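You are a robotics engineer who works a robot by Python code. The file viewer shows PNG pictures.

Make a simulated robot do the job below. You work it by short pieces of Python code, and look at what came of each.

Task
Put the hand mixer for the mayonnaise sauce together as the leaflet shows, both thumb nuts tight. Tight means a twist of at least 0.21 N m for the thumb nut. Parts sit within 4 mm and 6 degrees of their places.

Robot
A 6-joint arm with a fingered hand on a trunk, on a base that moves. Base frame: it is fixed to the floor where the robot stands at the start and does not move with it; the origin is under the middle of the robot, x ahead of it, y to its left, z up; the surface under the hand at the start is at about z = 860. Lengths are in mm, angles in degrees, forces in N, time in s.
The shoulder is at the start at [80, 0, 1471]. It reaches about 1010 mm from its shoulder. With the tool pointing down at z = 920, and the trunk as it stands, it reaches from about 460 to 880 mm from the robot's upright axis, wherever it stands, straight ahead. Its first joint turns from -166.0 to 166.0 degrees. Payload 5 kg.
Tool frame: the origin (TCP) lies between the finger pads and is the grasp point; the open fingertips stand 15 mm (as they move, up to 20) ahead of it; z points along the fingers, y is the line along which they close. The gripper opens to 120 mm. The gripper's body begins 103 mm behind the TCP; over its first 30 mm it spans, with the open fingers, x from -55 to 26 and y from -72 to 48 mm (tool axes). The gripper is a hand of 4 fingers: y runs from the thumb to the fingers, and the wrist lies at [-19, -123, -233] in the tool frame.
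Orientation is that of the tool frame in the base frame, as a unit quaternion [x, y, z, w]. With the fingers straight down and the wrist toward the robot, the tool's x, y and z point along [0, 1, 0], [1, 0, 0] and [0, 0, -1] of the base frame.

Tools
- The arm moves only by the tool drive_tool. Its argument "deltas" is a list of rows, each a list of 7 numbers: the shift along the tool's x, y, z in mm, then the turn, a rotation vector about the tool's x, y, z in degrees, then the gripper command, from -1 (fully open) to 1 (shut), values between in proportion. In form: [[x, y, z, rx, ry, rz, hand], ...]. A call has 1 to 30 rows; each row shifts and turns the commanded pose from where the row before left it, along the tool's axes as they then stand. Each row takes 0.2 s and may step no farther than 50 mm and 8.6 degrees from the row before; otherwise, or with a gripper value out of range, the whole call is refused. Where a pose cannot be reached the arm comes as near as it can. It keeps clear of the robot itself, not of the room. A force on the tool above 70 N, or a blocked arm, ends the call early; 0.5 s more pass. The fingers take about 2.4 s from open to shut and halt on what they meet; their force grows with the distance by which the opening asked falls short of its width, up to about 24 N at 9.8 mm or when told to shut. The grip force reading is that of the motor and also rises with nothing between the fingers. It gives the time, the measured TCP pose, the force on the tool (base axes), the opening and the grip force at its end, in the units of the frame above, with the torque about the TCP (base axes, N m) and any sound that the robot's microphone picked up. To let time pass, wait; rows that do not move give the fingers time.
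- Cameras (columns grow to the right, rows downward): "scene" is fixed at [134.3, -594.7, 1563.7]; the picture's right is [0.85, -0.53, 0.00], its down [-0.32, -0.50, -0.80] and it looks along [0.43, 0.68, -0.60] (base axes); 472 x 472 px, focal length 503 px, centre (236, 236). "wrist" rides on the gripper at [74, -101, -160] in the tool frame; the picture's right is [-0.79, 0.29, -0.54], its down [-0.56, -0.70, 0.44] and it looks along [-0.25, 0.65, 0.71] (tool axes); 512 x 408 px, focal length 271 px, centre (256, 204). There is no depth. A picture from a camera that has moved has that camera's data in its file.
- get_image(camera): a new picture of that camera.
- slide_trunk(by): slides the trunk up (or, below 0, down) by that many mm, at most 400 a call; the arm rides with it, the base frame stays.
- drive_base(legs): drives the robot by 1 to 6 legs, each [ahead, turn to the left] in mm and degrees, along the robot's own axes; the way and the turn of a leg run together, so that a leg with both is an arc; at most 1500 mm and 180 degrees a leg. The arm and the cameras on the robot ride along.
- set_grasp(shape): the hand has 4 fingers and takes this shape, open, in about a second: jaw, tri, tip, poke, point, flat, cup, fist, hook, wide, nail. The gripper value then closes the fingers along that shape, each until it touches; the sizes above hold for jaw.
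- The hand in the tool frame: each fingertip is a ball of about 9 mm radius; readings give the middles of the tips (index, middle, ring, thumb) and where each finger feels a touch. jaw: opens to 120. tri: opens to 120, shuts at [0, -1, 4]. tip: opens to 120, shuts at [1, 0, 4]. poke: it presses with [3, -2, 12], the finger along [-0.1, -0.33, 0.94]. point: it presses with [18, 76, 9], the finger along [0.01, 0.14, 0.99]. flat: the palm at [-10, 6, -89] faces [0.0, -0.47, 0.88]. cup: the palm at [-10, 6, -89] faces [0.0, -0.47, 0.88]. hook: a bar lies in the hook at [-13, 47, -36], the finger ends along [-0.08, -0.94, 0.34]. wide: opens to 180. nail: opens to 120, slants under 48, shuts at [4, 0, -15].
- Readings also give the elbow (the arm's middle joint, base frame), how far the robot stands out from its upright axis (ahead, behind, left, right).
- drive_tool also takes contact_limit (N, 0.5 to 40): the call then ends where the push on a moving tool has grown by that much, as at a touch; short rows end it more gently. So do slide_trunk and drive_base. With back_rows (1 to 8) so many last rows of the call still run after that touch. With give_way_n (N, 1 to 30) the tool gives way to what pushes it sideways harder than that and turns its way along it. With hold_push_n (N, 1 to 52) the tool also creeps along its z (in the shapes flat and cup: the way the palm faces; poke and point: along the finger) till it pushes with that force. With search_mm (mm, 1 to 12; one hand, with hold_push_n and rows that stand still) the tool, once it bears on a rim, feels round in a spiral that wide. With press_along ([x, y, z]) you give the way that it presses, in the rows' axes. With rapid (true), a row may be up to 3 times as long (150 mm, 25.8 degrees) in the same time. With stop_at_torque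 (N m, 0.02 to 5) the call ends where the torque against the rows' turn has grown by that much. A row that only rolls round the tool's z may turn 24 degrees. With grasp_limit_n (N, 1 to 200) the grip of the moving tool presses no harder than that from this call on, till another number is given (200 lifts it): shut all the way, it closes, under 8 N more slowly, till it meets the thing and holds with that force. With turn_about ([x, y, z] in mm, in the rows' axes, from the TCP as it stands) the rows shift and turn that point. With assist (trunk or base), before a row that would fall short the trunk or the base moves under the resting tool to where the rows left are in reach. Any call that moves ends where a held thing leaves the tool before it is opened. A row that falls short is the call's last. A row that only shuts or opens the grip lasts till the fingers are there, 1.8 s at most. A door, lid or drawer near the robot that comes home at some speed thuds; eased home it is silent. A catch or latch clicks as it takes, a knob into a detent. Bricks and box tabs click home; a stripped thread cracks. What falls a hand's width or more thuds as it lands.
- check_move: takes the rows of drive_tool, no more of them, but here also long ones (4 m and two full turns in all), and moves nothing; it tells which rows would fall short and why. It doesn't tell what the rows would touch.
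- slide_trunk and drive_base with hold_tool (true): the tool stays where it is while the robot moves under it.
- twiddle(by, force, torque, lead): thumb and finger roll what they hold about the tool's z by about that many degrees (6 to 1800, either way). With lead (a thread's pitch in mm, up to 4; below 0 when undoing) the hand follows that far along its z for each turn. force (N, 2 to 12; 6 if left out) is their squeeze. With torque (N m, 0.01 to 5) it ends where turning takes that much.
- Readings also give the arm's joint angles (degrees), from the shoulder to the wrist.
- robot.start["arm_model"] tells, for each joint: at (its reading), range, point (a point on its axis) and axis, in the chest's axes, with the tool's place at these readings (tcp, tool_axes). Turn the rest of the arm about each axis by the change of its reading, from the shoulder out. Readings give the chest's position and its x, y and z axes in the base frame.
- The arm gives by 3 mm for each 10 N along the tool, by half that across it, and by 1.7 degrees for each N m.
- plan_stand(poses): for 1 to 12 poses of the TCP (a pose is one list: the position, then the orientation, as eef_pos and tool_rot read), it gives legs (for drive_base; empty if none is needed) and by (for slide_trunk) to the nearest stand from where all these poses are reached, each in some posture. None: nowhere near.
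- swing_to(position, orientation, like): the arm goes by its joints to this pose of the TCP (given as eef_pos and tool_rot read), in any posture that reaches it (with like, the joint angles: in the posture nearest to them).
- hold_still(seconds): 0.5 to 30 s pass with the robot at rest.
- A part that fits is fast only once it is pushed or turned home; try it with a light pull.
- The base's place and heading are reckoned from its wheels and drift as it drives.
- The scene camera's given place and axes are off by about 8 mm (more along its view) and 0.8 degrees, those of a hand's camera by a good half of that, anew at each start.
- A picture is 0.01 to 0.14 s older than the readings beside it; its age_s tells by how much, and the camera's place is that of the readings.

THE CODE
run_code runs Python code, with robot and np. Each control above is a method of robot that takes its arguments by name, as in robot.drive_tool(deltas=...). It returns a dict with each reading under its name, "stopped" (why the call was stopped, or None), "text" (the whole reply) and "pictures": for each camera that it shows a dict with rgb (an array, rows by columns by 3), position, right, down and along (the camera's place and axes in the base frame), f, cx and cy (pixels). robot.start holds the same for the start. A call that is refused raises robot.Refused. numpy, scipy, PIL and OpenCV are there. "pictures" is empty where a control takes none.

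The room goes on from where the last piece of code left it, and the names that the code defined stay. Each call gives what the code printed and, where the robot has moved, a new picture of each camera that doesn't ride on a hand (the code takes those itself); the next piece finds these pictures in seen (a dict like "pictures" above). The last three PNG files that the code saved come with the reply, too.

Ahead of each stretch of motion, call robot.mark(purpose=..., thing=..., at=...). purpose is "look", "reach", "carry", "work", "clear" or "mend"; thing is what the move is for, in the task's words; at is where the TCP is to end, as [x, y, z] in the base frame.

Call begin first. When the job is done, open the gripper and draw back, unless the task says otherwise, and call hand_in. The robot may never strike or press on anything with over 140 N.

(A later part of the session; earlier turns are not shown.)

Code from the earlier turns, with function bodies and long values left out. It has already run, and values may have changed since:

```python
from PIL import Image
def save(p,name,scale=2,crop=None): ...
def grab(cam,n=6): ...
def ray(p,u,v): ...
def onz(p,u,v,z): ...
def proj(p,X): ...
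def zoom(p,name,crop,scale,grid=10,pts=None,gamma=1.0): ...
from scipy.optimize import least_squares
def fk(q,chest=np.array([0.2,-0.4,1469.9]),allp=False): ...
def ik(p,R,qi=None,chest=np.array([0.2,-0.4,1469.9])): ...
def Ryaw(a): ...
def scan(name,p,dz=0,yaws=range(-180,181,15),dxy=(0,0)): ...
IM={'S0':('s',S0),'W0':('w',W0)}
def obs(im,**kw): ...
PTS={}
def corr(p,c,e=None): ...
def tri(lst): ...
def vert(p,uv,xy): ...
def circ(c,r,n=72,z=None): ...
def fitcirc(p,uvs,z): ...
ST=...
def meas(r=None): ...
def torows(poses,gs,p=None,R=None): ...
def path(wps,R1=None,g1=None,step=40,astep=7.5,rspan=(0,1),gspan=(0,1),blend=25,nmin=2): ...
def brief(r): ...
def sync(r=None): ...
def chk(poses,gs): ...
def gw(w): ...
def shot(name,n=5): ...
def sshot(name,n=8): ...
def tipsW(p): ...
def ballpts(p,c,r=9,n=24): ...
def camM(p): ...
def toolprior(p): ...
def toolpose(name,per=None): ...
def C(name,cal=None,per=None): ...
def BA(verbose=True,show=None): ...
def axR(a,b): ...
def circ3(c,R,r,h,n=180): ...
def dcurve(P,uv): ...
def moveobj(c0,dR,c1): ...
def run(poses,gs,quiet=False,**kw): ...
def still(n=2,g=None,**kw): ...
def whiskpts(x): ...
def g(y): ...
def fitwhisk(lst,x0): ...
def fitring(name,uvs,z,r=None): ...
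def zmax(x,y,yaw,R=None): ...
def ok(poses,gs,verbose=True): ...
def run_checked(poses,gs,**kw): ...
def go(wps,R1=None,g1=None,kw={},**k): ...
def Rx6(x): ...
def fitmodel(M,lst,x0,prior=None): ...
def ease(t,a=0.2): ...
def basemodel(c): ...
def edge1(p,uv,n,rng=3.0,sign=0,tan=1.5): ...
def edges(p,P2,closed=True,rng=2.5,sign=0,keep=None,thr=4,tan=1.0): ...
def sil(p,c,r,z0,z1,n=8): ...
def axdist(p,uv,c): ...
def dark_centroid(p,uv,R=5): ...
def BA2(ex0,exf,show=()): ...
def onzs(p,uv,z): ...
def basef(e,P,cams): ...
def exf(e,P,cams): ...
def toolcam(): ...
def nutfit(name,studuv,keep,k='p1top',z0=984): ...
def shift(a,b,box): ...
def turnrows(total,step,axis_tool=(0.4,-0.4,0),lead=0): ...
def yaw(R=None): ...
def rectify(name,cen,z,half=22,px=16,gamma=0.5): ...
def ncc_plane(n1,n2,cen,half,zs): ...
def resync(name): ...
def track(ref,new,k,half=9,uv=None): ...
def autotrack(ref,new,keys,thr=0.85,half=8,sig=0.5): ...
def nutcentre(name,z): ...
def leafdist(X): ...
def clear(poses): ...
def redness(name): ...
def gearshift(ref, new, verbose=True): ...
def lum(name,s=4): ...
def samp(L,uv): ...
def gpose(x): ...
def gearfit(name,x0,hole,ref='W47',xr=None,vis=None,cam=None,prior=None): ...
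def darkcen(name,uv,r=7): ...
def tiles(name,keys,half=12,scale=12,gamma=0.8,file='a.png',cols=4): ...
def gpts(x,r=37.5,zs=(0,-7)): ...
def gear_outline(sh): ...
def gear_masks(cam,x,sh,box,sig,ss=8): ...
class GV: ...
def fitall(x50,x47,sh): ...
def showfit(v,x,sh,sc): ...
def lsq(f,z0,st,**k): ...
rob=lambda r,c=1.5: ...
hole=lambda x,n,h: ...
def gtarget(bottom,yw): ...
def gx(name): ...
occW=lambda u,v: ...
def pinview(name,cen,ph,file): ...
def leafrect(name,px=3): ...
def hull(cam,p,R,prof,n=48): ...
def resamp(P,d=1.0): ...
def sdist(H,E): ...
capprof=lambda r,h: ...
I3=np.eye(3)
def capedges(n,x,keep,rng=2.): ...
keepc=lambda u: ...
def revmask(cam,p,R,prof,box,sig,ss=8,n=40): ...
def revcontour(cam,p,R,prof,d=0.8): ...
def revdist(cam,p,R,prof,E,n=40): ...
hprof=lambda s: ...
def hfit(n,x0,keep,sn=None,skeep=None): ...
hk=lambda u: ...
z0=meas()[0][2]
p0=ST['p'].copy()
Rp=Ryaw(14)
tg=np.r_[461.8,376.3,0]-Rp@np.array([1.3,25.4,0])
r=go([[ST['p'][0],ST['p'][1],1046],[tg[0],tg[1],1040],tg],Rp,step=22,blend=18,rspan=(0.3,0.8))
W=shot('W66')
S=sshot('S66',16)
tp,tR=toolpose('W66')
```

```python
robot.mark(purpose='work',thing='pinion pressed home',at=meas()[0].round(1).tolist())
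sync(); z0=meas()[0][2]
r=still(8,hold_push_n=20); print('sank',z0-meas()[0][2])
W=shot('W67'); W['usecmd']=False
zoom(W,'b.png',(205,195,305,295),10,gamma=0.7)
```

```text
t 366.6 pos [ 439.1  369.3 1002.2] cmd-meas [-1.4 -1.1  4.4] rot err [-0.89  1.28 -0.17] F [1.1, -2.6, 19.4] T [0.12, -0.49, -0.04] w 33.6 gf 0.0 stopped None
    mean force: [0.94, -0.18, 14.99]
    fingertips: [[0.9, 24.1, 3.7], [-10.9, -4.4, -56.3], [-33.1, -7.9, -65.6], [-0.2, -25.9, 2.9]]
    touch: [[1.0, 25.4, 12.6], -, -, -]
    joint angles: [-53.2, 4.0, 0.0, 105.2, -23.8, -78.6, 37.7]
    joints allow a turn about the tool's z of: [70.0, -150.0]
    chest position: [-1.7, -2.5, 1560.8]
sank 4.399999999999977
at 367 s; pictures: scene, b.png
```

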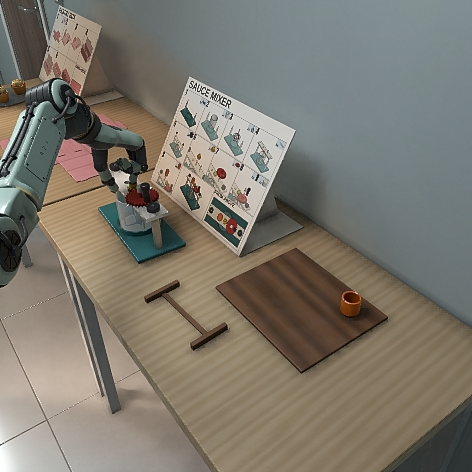

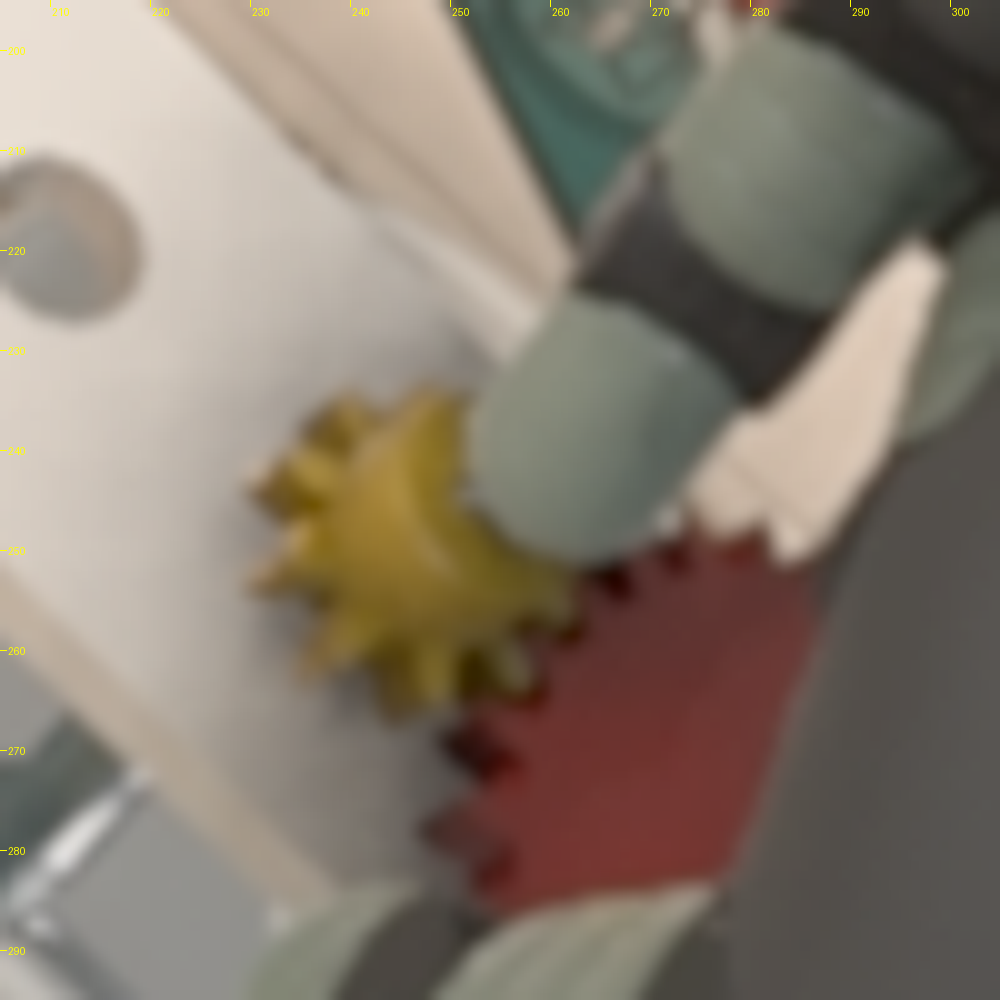

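```python
sync()
r=still(5,hold_push_n=28)
```

```text
t 368.2 pos [ 439.1  369.2 1002.3] cmd-meas [ 0.   0.1 -0.1] rot err [-0.29  0.37  0.16] F [-0.9, -2.5, 27.3] T [0.17, -0.65, -0.04] w 31.4 gf 0.1 stopped None
    mean force: [-0.54, -1.59, 26.59]
    fingertips: [[1.0, 24.3, 5.6], [-10.9, -4.4, -56.3], [-33.1, -7.9, -65.6], [-0.2, -25.9, 2.9]]
    touch: [[1.3, 25.2, 12.8], -, -, -]
    joint angles: [-53.3, 3.8, 0.0, 105.2, -24.1, -78.0, 38.1]
    joints allow a turn about the tool's z of: [70.0, -150.0]
    chest position: [-2.7, -3.0, 1559.2]
at 368 s; pictures: scene
```

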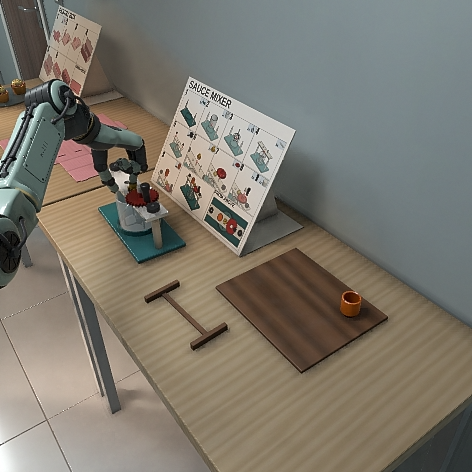

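```python
fb=np.r_[PTS['fun'][:2],868.0]
fprof=lambda s:[(s[0],0),(s[0],s[1]),(s[2],s[1]+.01),(s[2],s[3])]
sf=np.array([7.5,8,18.7,41.5]); T=[]
for n,sc in (('W62',10),('W33',7),('W41',8),('W7',10),('S60',12),('W25',8)):
    u=proj(C(n),fb+[0,0,22]).round().astype(int); h=int(240/sc); zoom(IM[n][1],'t.jpg',(u[0]-h,u[1]-h,u[0]+h,u[1]+h),sc,gamma=0.6,pts=revcontour(C(n),fb,I3,fprof(sf),3)); T.append(np.array(Image.open('t.jpg').resize((480,480))))
Image.fromarray(np.vstack([np.hstack(T[:3]),np.hstack(T[3:])])).save('a.png')
Image.fromarray(leafrect('W51',8)[1620:2380,40:900]).save('b.png')
```

```text
at 368 s; pictures: a.png, b.png
```

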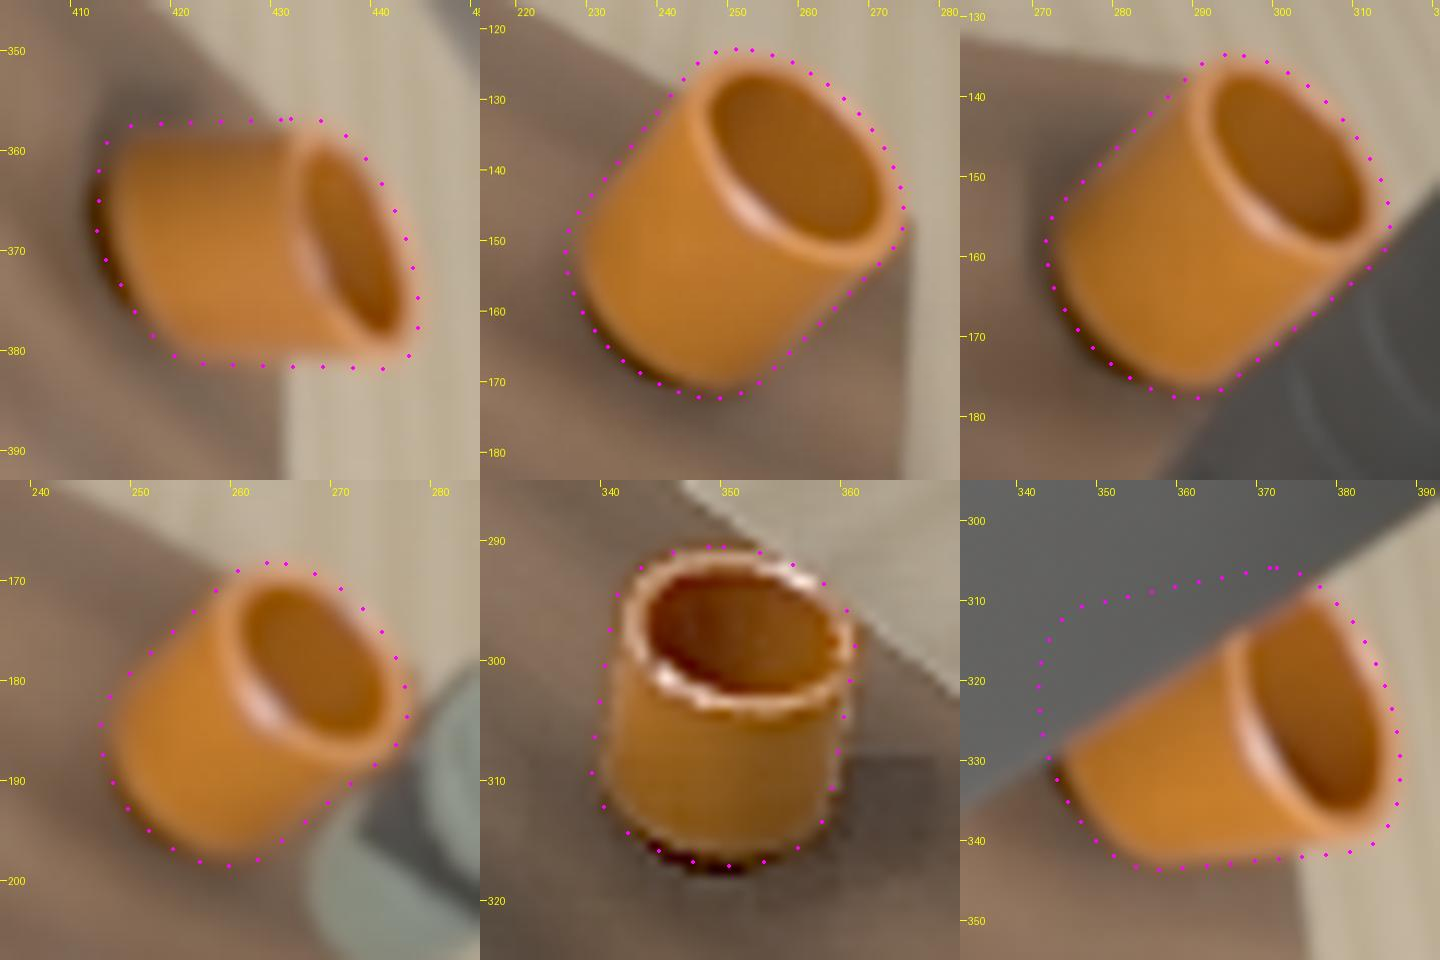

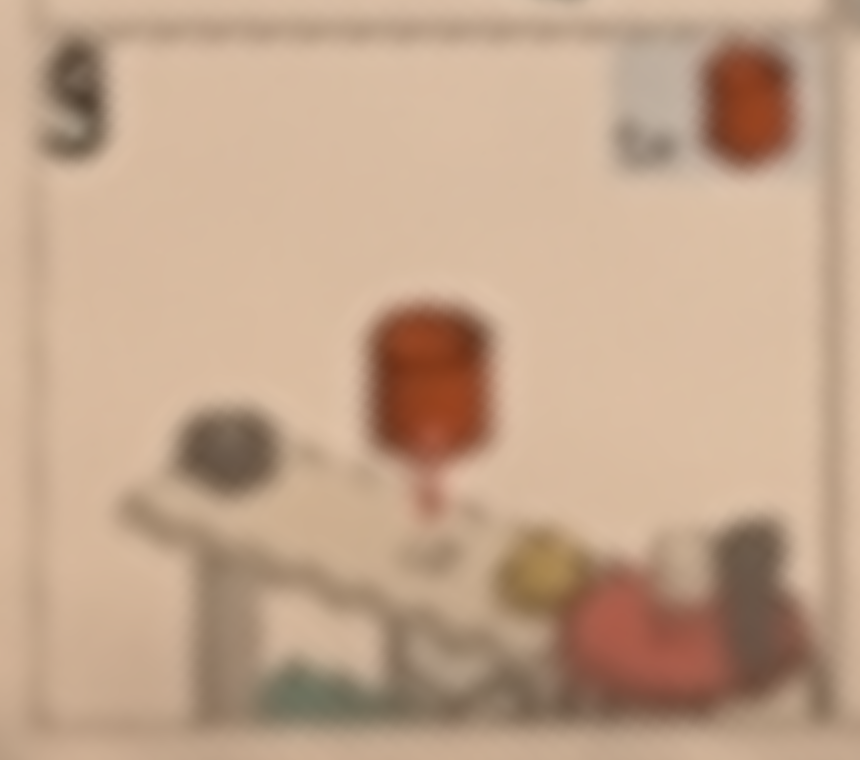

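```python
fprof=lambda s:[(7,0),(7,s[0]),(s[1]-0.8,s[0]+.01),(s[1],s[0]+.8),(s[1],s[2]-.8),(s[1]-.8,s[2])]
sf=np.array([8.5,18.1,41.5]); EF={}
for it in range(2):
    for n,keep in (('W33',None),('W41',lambda u:u[0]+u[1]<466),('W7',lambda u:u[0]+u[1]<455),('W62',None),('S60',None)):
        EF[n]=edges(C(n),revcontour(C(n),fb,I3,fprof(sf)),rng=1.8,thr=2,tan=.7,keep=keep)
    r=least_squares(lambda x:np.concatenate([revdist(C(n),np.r_[x[:2],868],I3,fprof(x[2:]),E) for n,E in EF.items()]),np.r_[fb[:2],sf],loss='soft_l1',f_scale=.3); fb[:2],sf=r.x[:2],r.x[2:]
    print(r.x.round(2),np.abs(r.fun).mean())
robot.mark(purpose='clear',thing='pinion',at=[445,368,1060])
sync()
Rf=Ryaw(8)
tg=np.r_[fb[:2],0]-Rf@np.array([1.0,-0.3,0]); tg[2]=955
p0=ST['p']
ps,gs=path([[p0[0],p0[1],1072],[540,200,1060],[tg[0]-20,tg[1]+35,1000],tg],Rf,gw(58),rspan=(0.15,0.8),gspan=(0.3,0.9),blend=30,step=38)
print(len(ps),clear(ps)); print([p.round(0).tolist() for p,_ in ps[:7]])
robot.mark(purpose='reach',thing='funnel',at=[float(tg[0]),float(tg[1]),903.5])
r=run_checked(ps,gs)
W=shot('W68'); W['usecmd']=False; S=sshot('S68',16)
zoom(W,'w.png',(0,0,512,408),2,grid=50,gamma=0.7)
zoom(W,'b.png',(190,220,290,320),10,gamma=0.6,pts=revcontour(C('W68'),fb,I3,fprof(sf),2.5))
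zoom(S,'a.png',(100,150,190,265),9,gamma=0.8)
```

```text
[ 677.5  -123.34    8.63   17.9    39.38] 0.296605149758158
[ 677.62 -123.44    8.45   17.87   39.19] 0.3254198654139668
22 [252. 333.  71. 124. 272. 247. 125. 147. 108.]
[[439.0, 369.0, 1006.0], [439.0, 369.0, 1017.0], [439.0, 369.0, 1035.0], [441.0, 365.0, 1060.0], [457.0, 340.0, 1070.0], [476.0, 308.0, 1068.0], [495.0, 276.0, 1065.0]]
t 373.1 pos [ 674.6 -126.6  939.7] cmd-meas [ 3.5  2.2 15.3] rot err [ 1.03 -1.96 -0.11] F [0.1, 0.0, 0.0] T [-0.03, 0.02, 0.0] w 57.7 gf 0.1 stopped None
    fingertips: [[0.2, 37.4, 6.1], [-10.9, -4.4, -56.3], [-33.1, -7.9, -65.6], [-0.7, -38.4, 3.2]]
    joint angles: [18.2, 18.8, 0.0, 76.1, 15.8, -63.7, -29.6]
    joints allow a turn about the tool's z of: [120.0, -60.0]
    chest position: [0.2, -0.8, 1558.5]
at 373 s; pictures: scene, w.png, b.png, a.png
```

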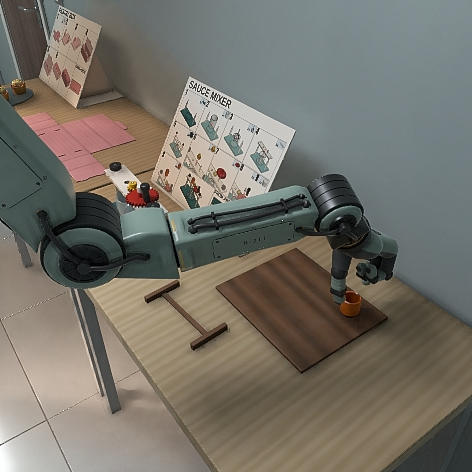

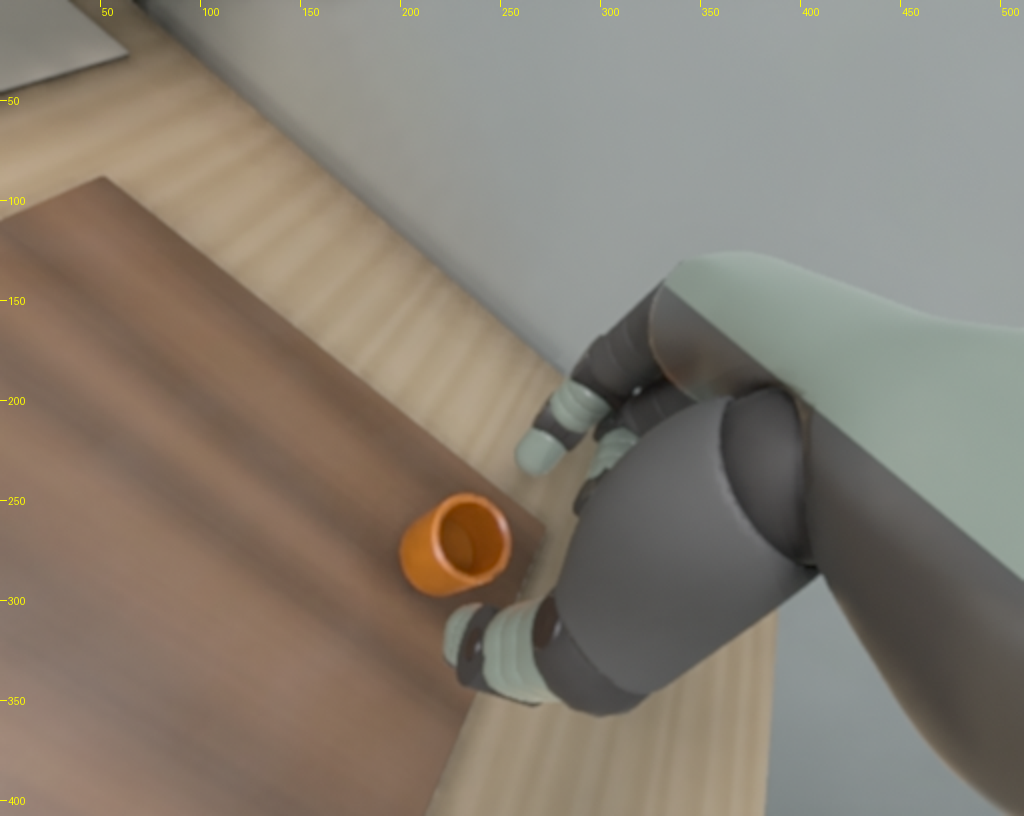

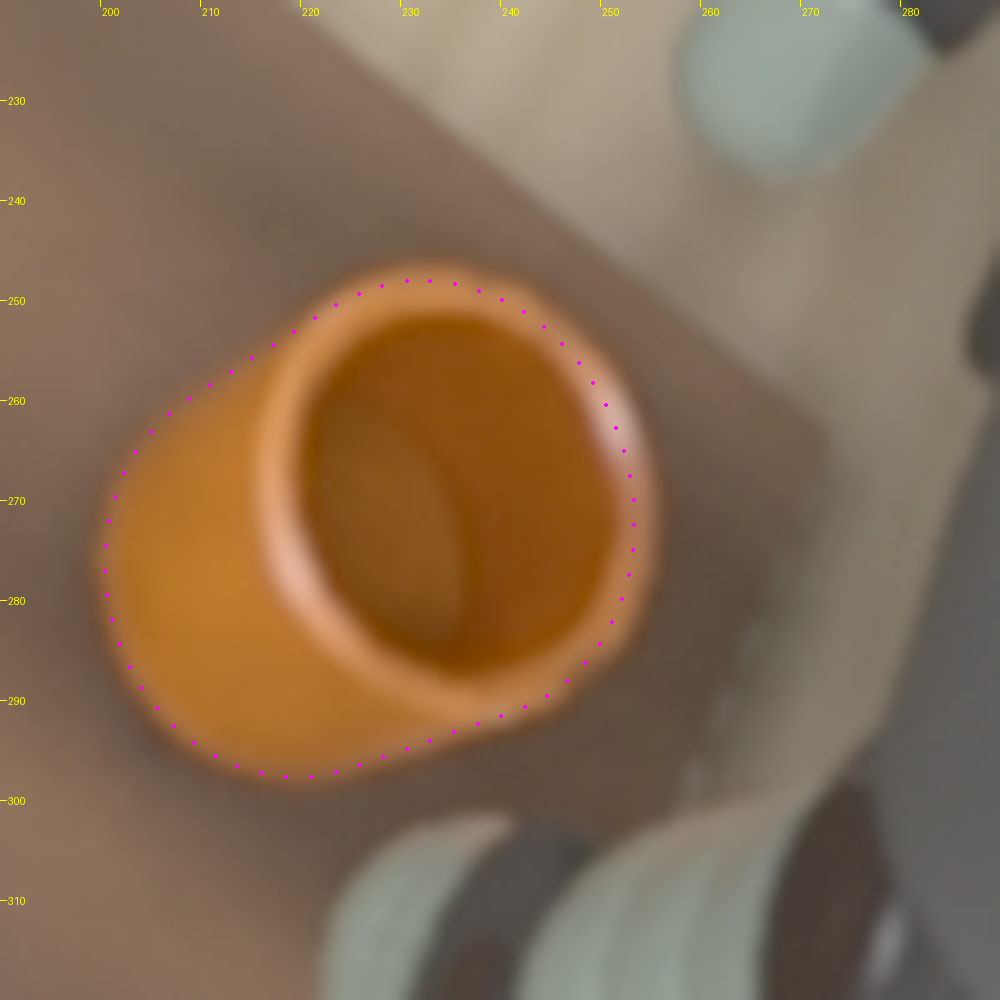

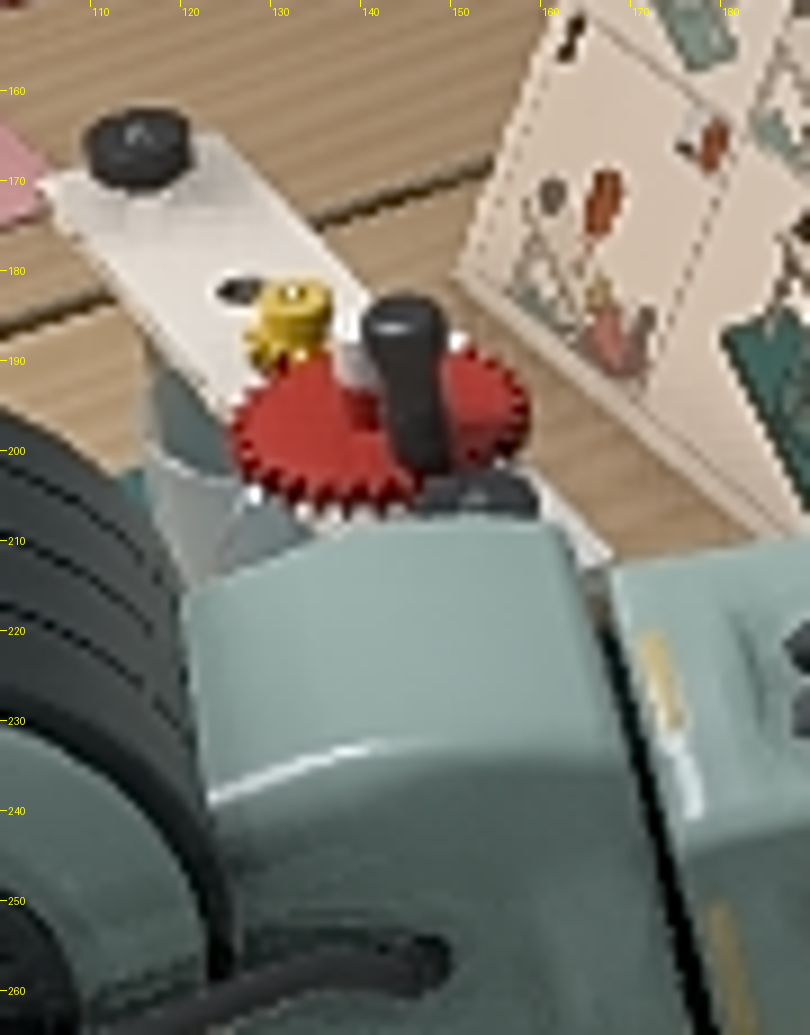

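```python
c=C('W68'); sf=np.array([8.5,18.0,41.3]); x=np.r_[fb[:2],sf]
for it in range(2):
    E=edges(c,revcontour(c,np.r_[x[:2],868],I3,fprof(x[2:])),rng=2.5,thr=2,tan=.7)
    r=least_squares(lambda x:np.r_[revdist(c,np.r_[x[:2],868],I3,fprof(x[2:]),E),(x[4]-41.3)*10],x,loss='soft_l1',f_scale=.3); x=r.x
print(x.round(2),np.abs(r.fun).mean()); sf=x[2:]; f68=np.r_[x[:2],868]
sync()
tg=np.r_[x[:2],0]-Rf@np.array([1.0,-0.3,0]); tg[2]=903.5
r=go([[tg[0],tg[1],928],tg],Rf,gw(50),step=12,blend=5,rspan=(0,.5),gspan=(0.2,1))
W=shot('W69'); W['usecmd']=False
c=C('W69'); zoom(W,'b.png',(200,210,300,320),9,gamma=0.6,pts=revcontour(c,f68,I3,fprof(sf),2.5))
tp,tR=toolpose('W69'); print(tR.T@(f68-tp))
```

```text
[ 677.76 -123.72    7.74   18.11   41.3 ] 0.18783244491493623
t 374.4 pos [ 679.1 -124.1  902.2] cmd-meas [-0.9 -0.6  1.3] rot err [-0.06 -0.25 -0.19] F [0.4, -0.6, -0.7] T [0.0, 0.04, 0.0] w 49.8 gf 0.0 stopped None
    fingertips: [[0.5, 34.2, 4.7], [-11.4, -5.7, -55.4], [-33.1, -7.9, -65.6], [-0.7, -35.3, 2.3]]
    joint angles: [18.5, 19.1, 0.0, 68.9, 19.0, -55.9, -32.8]
    joints allow a turn about the tool's z of: [110.0, -60.0]
    chest position: [0.3, -0.9, 1558.5]
[ 0.56130936 -1.07543629 35.00191417]
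at 374 s; pictures: scene, b.png
```

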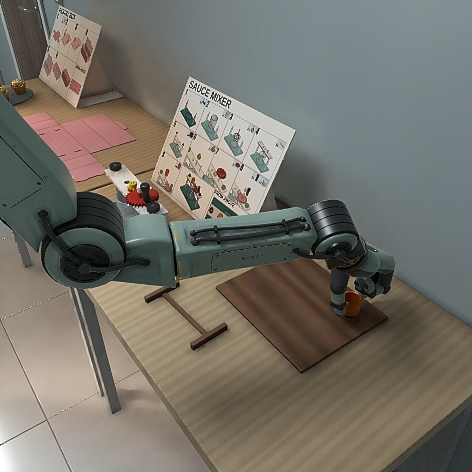

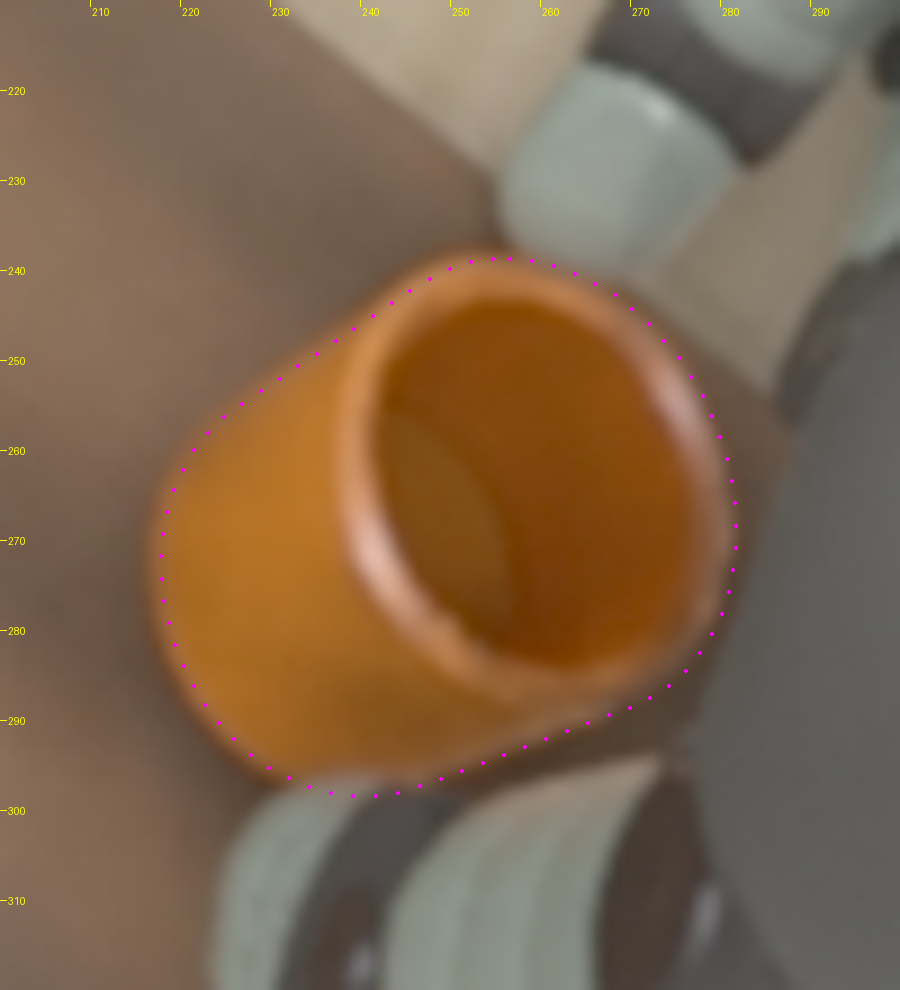

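```python
r=still(2,1.0,grasp_limit_n=12)
W=shot('W70'); W['usecmd']=False
zoom(W,'a.png',(200,210,300,320),9,gamma=0.6)
assert r['grip_force']>4 and r['gripper_width']>24
robot.mark(purpose='carry',thing='funnel into the bridge hole',at=[462.,416.,997.])
p0=ST['p']
ps,gs=path([[p0[0]-2,p0[1]+2,960],[560,170,1040],[520,370,1045],[481,408,1032]],Ryaw(20),step=36,blend=40,rspan=(.2,.95))
print(len(ps),clear(ps)); 
P=np.array([p for p,_ in ps]); print('to handle',np.min(np.linalg.norm(P[:,:2]-[461.5,302],axis=1)))
r=run_checked(ps,gs)
W=shot('W71'); W['usecmd']=False; S=sshot('S71',16)
keys=['capt','pint','fh','p1top','p2top','pinkA','pinkC','pinkD','lfBL']
pts=proj(C('W71'),np.array([PTS[k] for k in keys])); print(dict(zip(keys,pts.round(1).tolist())))
zoom(W,'w.png',(0,0,512,408),2,grid=50,gamma=0.8,pts=pts)
zoom(W,'b.png',(180,210,300,320),9,gamma=0.7,pts=pts)
```

```text
t 375.9 pos [ 679.  -124.1  902.1] cmd-meas [-0.8 -0.6  1.4] rot err [-0.06 -0.25 -0.19] F [0.1, 0.2, -0.5] T [0.0, -0.01, 0.01] w 30.8 gf 11.9 stopped None
    mean force: [0.28, -0.34, 0.22]
    fingertips: [[1.0, 22.1, 4.5], [-11.3, -4.9, -59.6], [-32.8, -8.5, -71.0], [1.3, -26.9, 3.2]]
    touch: [[-0.1, 14.9, 5.2], -, -, [1.8, -19.8, 2.8]]
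    joint angles: [18.5, 19.1, 0.0, 69.0, 19.0, -55.9, -32.8]
    joints allow a turn about the tool's z of: [110.0, -60.0]
    chest position: [0.4, -0.9, 1558.5]
23 [237. 318.  58. 104. 256. 232. 109. 129.  95.]
to handle 71.46817144844007
t 380.9 pos [ 482.1  409.8 1033.7] cmd-meas [-1.1 -1.8 -1.7] rot err [0.04 0.25 0.3 ] F [-0.4, 0.1, -0.1] T [0.02, 0.02, 0.03] w 30.2 gf 12.3 stopped None
    fingertips: [[1.0, 22.1, 4.5], [-10.8, -3.8, -68.8], [-32.9, -4.9, -78.2], [1.3, -26.9, 3.2]]
    touch: [[0.4, 16.2, 5.1], -, -, [1.5, -18.7, 3.1]]
    joint angles: [-50.0, 12.7, 0.0, 100.0, -18.0, -80.1, 28.1]
    joints allow a turn about the tool's z of: [80.0, -170.0]
    chest position: [0.3, -0.5, 1558.5]
{'capt': [291.9, 376.1], 'pint': [240.4, 328.5], 'fh': [198.9, 294.5], 'p1top': [148.1, 222.0], 'p2top': [326.1, 432.9], 'pinkA': [-65.9, 150.4], 'pinkC': [40.5, 120.0], 'pinkD': [82.1, 23.8], 'lfBL': [156.4, 171.3]}
at 381 s; pictures: scene, a.png, w.png, b.png
```

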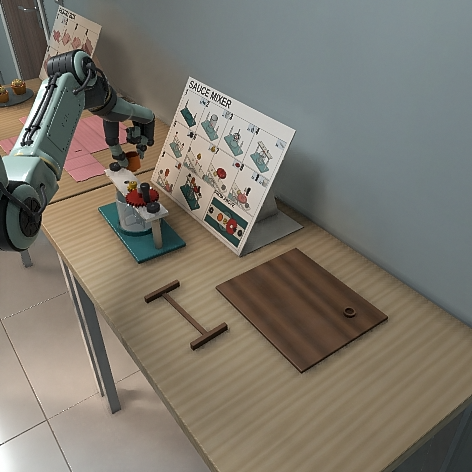

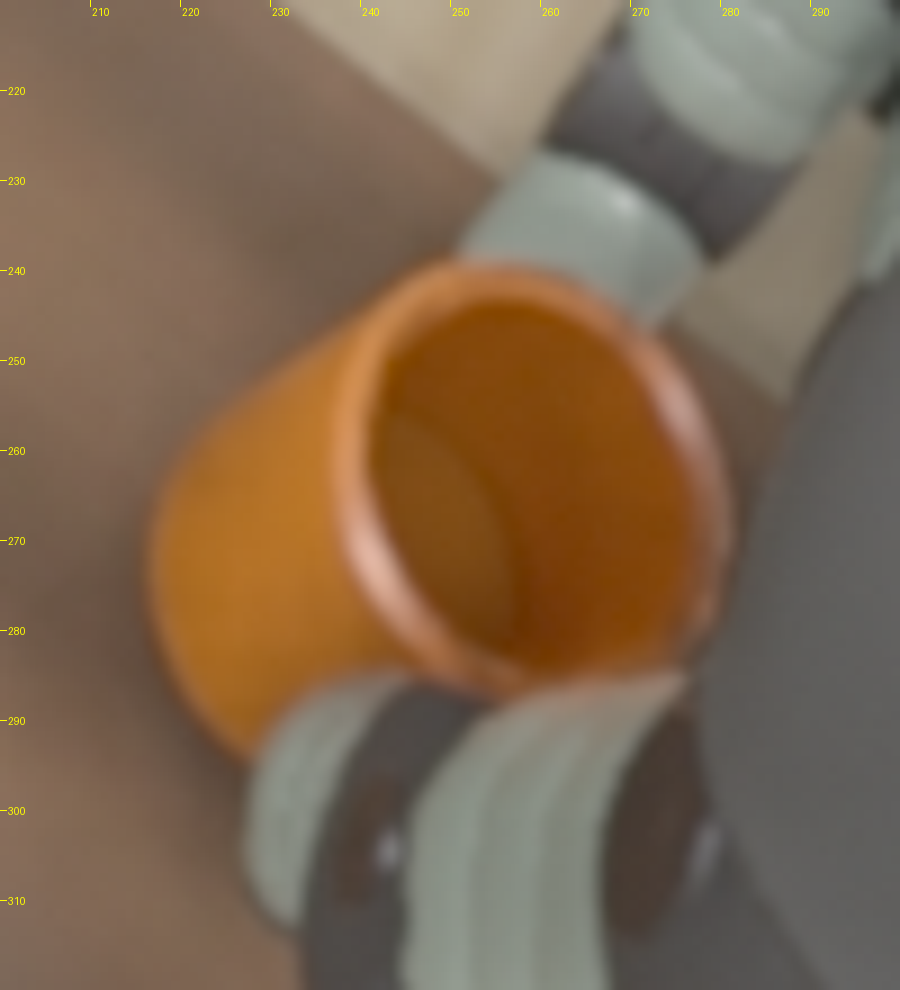

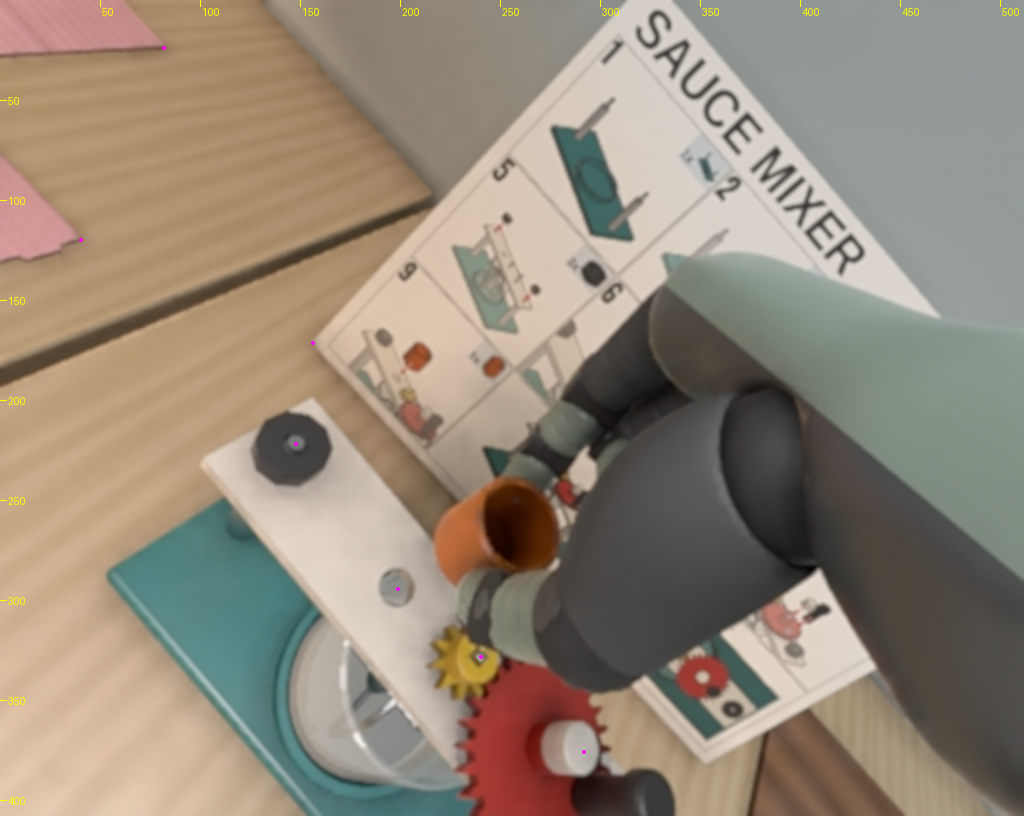

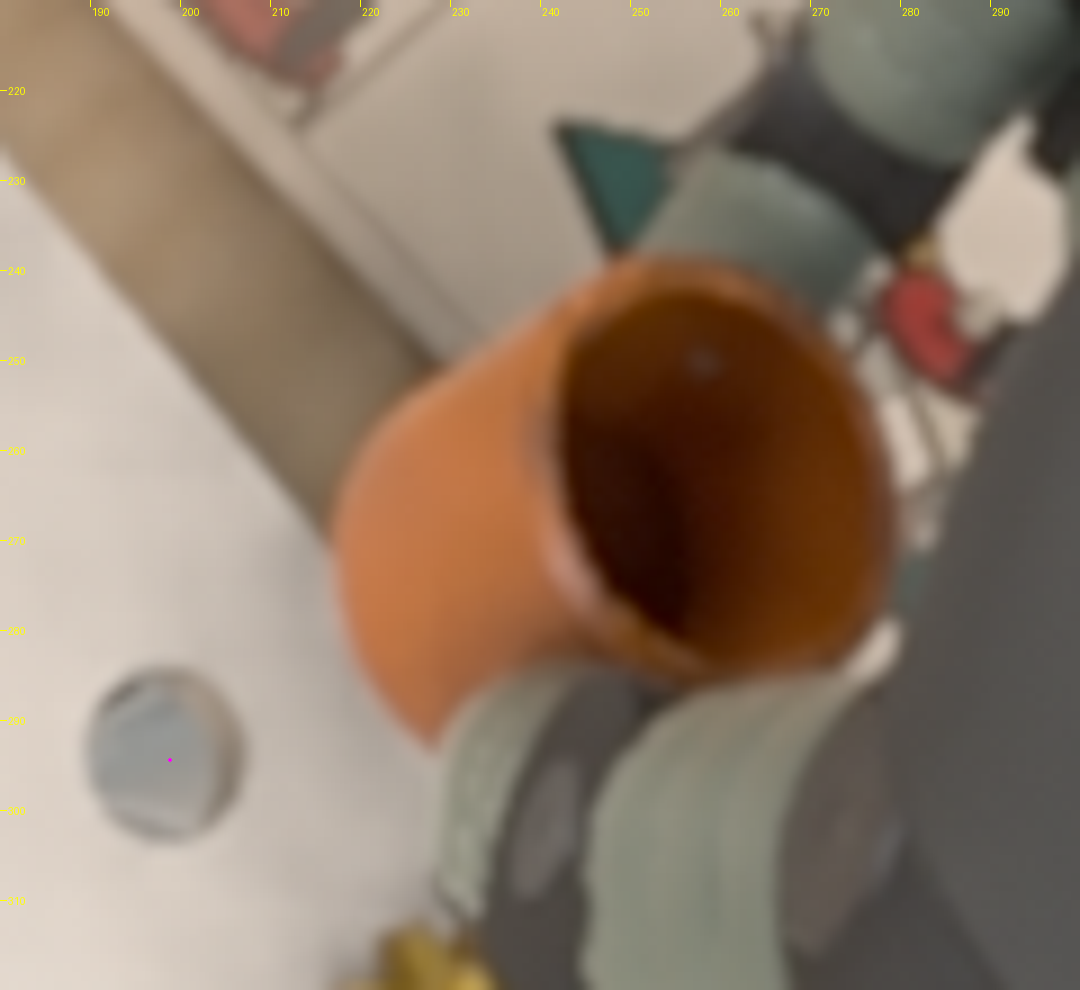

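```python
obs('W71',fh=(198.4,293.7))
autotrack('W66','W71',['p1top','lfBL','pinkC'],thr=0.8); autotrack('W53','W71',['pinkD'],thr=0.8)
BA(show=['fh','p1top']); tp,tR=toolpose('W71'); print(tp,meas()[0])
fp=fprof(sf)
def ffit(n,x0,keep,sn=None,skeep=None,zs=.15):
    x=x0.copy()
    for it in range(2):
        E=edges(C(n),revcontour(C(n),x[:3],axR(x[3],x[4]),fp),rng=2,thr=2,tan=.7,keep=keep)
        if sn: Es=edges(C(sn),revcontour(C(sn),x[:3],axR(x[3],x[4]),fp,.6),rng=1.2,thr=4,tan=.5,keep=skeep)
        def f(a):
            r=[revdist(C(n),a[:3],axR(a[3],a[4]),fp,E)/.3,[(a[2]-x0[2])/zs]]
            if sn: r.append(revdist(C(sn),a[:3],axR(a[3],a[4]),fp,Es)/.3)
            return np.concatenate(r)
        r=least_squares(f,x,loss='soft_l1'); x=r.x
    print(n,x.round(2),np.abs(r.fun).mean().round(2),np.sqrt(np.diag(np.linalg.inv(r.jac.T@r.jac))).round(2)); return x
fk=lambda u:(u[1]<279) or (u[0]<227)
x69=ffit('W69',np.r_[f68,0,0],fk,zs=.03); x70=ffit('W70',np.r_[f68,0,0],fk,zs=.03); t0,R0=toolpose('W70'); FB=R0.T@(x70[:3]-t0); print(FB)
x71=ffit('W71',np.r_[tp+tR@FB,0,0],fk,zs=.03); print(tR.T@(x71[:3]-tp))
zoom(IM['W71'][1],'b.png',(205,225,295,305),11,gamma=0.7,pts=revcontour(C('W71'),x71[:3],axR(*x71[3:]),fp,2.5))
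zoom(S,'a.png',(112,142,158,192),20,gamma=0.7,pts=np.vstack([revcontour(C('S71'),x71[:3],axR(*x71[3:]),fp,1.5),proj(C('S71'),circ(PTS['fh'],8,12))]))
zoom(S,'c.png',(325,290,375,335),16,gamma=0.6)
```

```text
p1top [147.6 220.9] 0.96 [-0.6 -0.9] | lfBL [157.1 170.7] 0.99 [ 0.5 -0.9] | pinkC [ 40.3 119.6] 0.98 [-0.1 -0.5] | 
pinkD [81.7 23. ] 0.98 [-0.4 -0.7] | 
cal s [-0.51 -5.34 -3.53 -0.01 -0.4   1.29] w [ 0.33 -2.56  3.85 -0.11 -0.33  0.1 ] sd w [0.38 0.36 0.43 0.06 0.06 0.05]
fh [462.3 416.2 970.8] [0.4 0.3 0.7]
p1top [462.6 487.4 986.2] [0.3 0.3 0.6]
rms 0.44 big []
tobs [ 0.3  0.9 -0.7 -0.1 -0.3  0.6  0.1 -0.1  0.3  0.2 -0.2 -0.2  0.1 -0.7]
[ 482.21062667  408.73795864 1033.62615785] [ 482.1  409.8 1033.7]
W69 [ 677.09 -123.47  868.01   -0.72    0.19] 0.73 [0.17 0.09 0.03 0.22 0.43]
W70 [ 676.94 -123.41  868.01   -0.81   -0.24] 0.65 [0.17 0.09 0.03 0.22 0.41]
[ 0.96035879 -1.77092567 34.87631927]
W71 [482.81 409.78 998.74  -0.63  -5.9 ] 0.99 [0.13 0.09 0.03 0.22 0.3 ]
[ 0.83790938  0.88060133 34.89012302]
at 381 s; pictures: b.png, a.png, c.png
```

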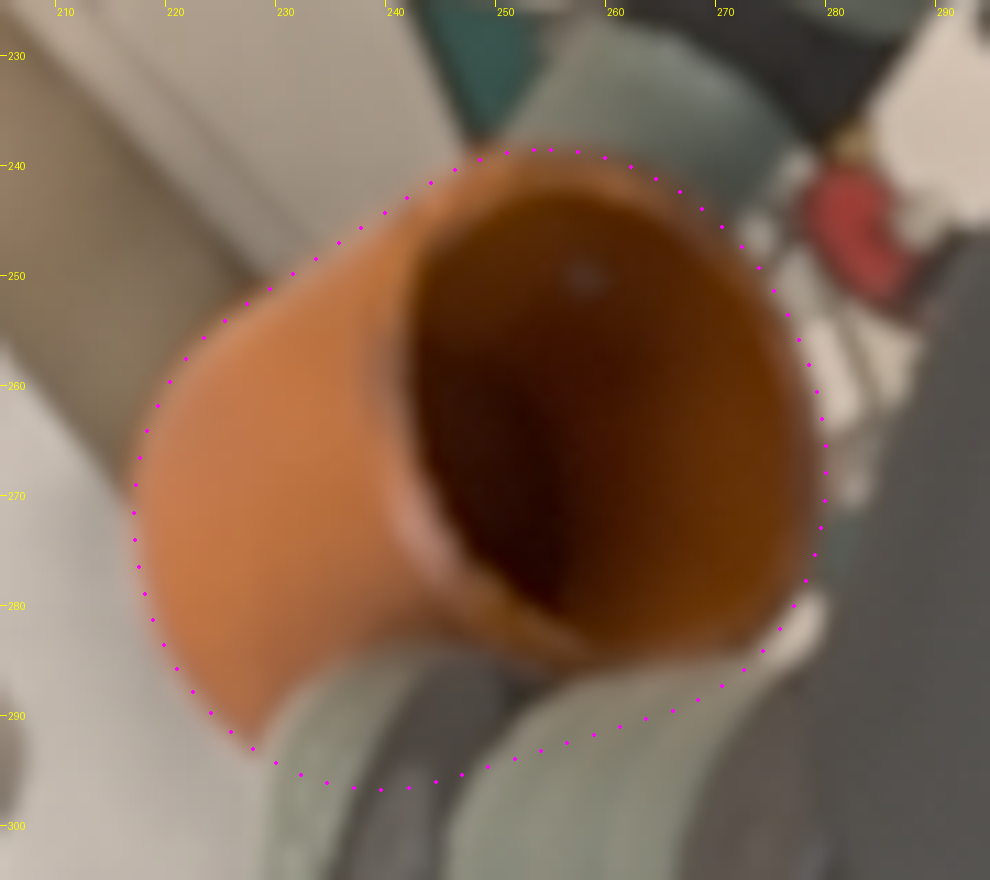

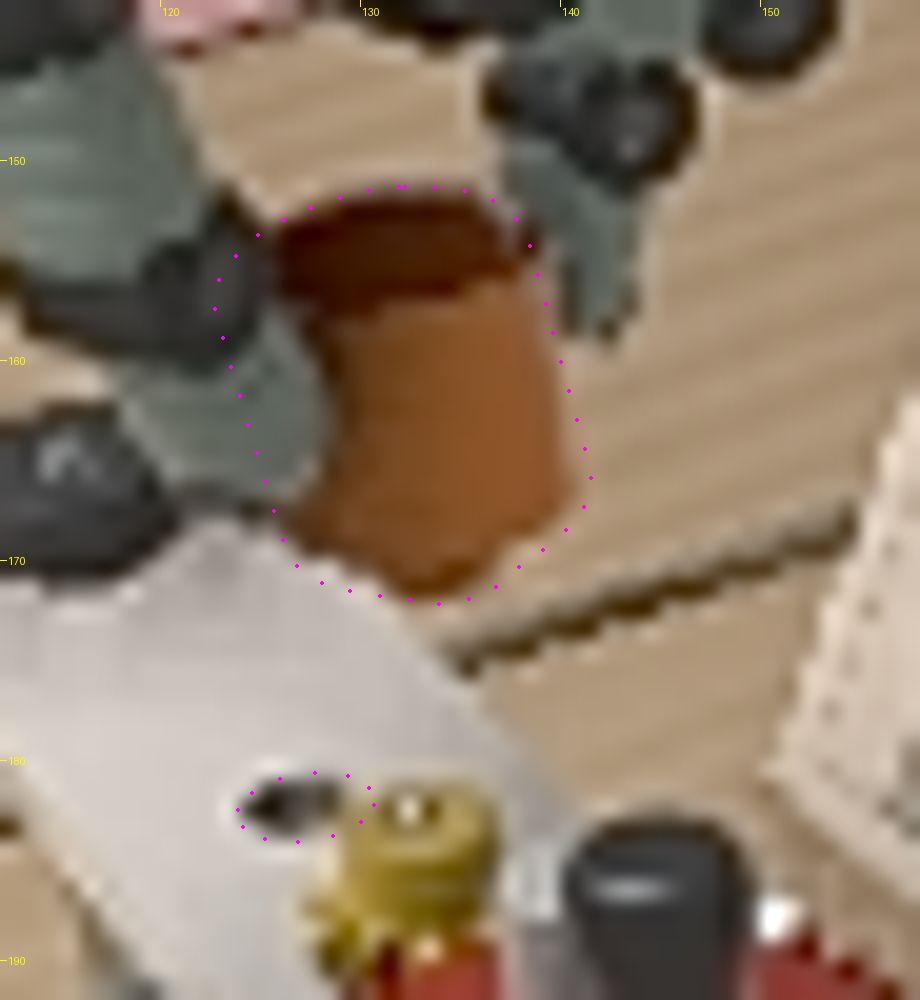

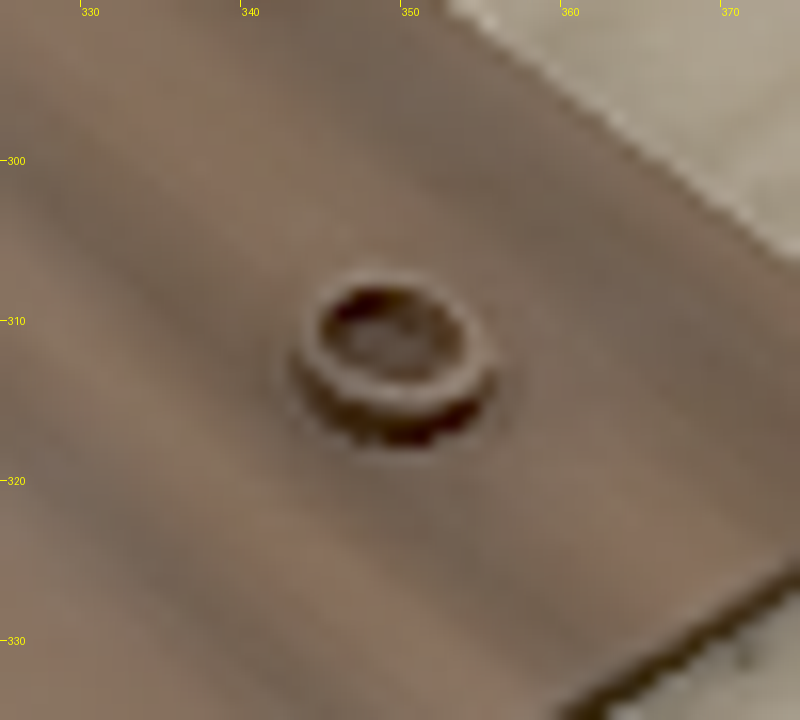

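```python
fpr=lambda s:[(5.5,0),(7,1.5),(7,s[0]),(s[1]-s[3],s[0]+.01),(s[1],s[0]+s[3]),(s[1],s[2]-.8),(s[1]-.8,s[2])]
x=np.r_[tp+tR@FB,0,-1]; s=np.array([9,18.,41.3,1.5])
sk=lambda u:(u[1]<153 and 126<u[0]<136) or (u[0]>138 and u[1]>159.5) or (u[1]>168.5)
for it in range(3):
    E71=edges(C('W71'),revcontour(C('W71'),x[:3],axR(x[3],x[4]),fpr(s)),rng=2,thr=2,tan=.7,keep=fk)
    Es=edges(C('S71'),revcontour(C('S71'),x[:3],axR(x[3],x[4]),fpr(s),.5),rng=1.3,thr=4,tan=.5,keep=sk)
    E69=edges(C('W69'),revcontour(C('W69'),x69[:3],I3,fpr(s)),rng=2,thr=2,tan=.7,keep=lambda u:u[1]<292)
    def f(a):
        sh=np.r_[a[5],18.0,a[6],1.5]; R=axR(a[3],a[4])
        return np.r_[(revdist(C('W71'),a[:3],R,fpr(sh),E71)-a[7])/.4,(revdist(C('S71'),a[:3],R,fpr(sh),Es)-a[8])/.2,(revdist(C('W69'),np.r_[a[9:11],868],I3,fpr(sh),E69)-a[11])/.4,(a[2]-(tp+tR@FB)[2])/.1,a[[7,8,11]]/.2]
    r=least_squares(f,np.r_[x,s[0],s[2],0,0,x69[:2],0],loss='soft_l1'); x=r.x[:5]; s[0],s[2]=r.x[5:7]
    print(r.x.round(2),np.abs(r.fun).mean().round(2))
print(np.sqrt(np.diag(np.linalg.inv(r.jac.T@r.jac))).round(2)); print(tR.T@(x[:3]-tp))
zoom(S,'a.png',(112,142,158,192),20,gamma=0.7,pts=np.vstack([revcontour(C('S71'),x[:3],axR(*x[3:]),fpr(s),1.2)]))
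zoom(IM['W71'][1],'b.png',(205,225,295,305),11,gamma=0.7,pts=revcontour(C('W71'),x[:3],axR(*x[3:]),fpr(s),2.5))
E=edges(C('W71'),proj(C('W71'),circ(PTS['fh'],8,48)),rng=1.5); print(fitcirc(C('W71'),E,970.6))
```

```text
[ 480.22  410.74  997.81    1.01   -0.41    9.05   42.84   -0.5    -0.24  676.16 -122.52   -0.11] 0.73
[ 480.35  410.56  997.82    0.5    -0.8     9.07   42.86   -0.45   -0.24  676.14 -122.52   -0.11] 0.72
[ 480.22  410.61  997.83    0.6    -0.45    9.07   42.83   -0.47   -0.24  676.15 -122.52   -0.1 ] 0.72
[0.29 0.14 0.24 0.29 0.72 0.25 0.27 0.08 0.04 0.15 0.1  0.08]
[ 2.48572632 -1.28316159 35.79068309]
(array([462.35447411, 416.1515281 ]), np.float64(7.945793067909646))
at 381 s; pictures: a.png, b.png
```

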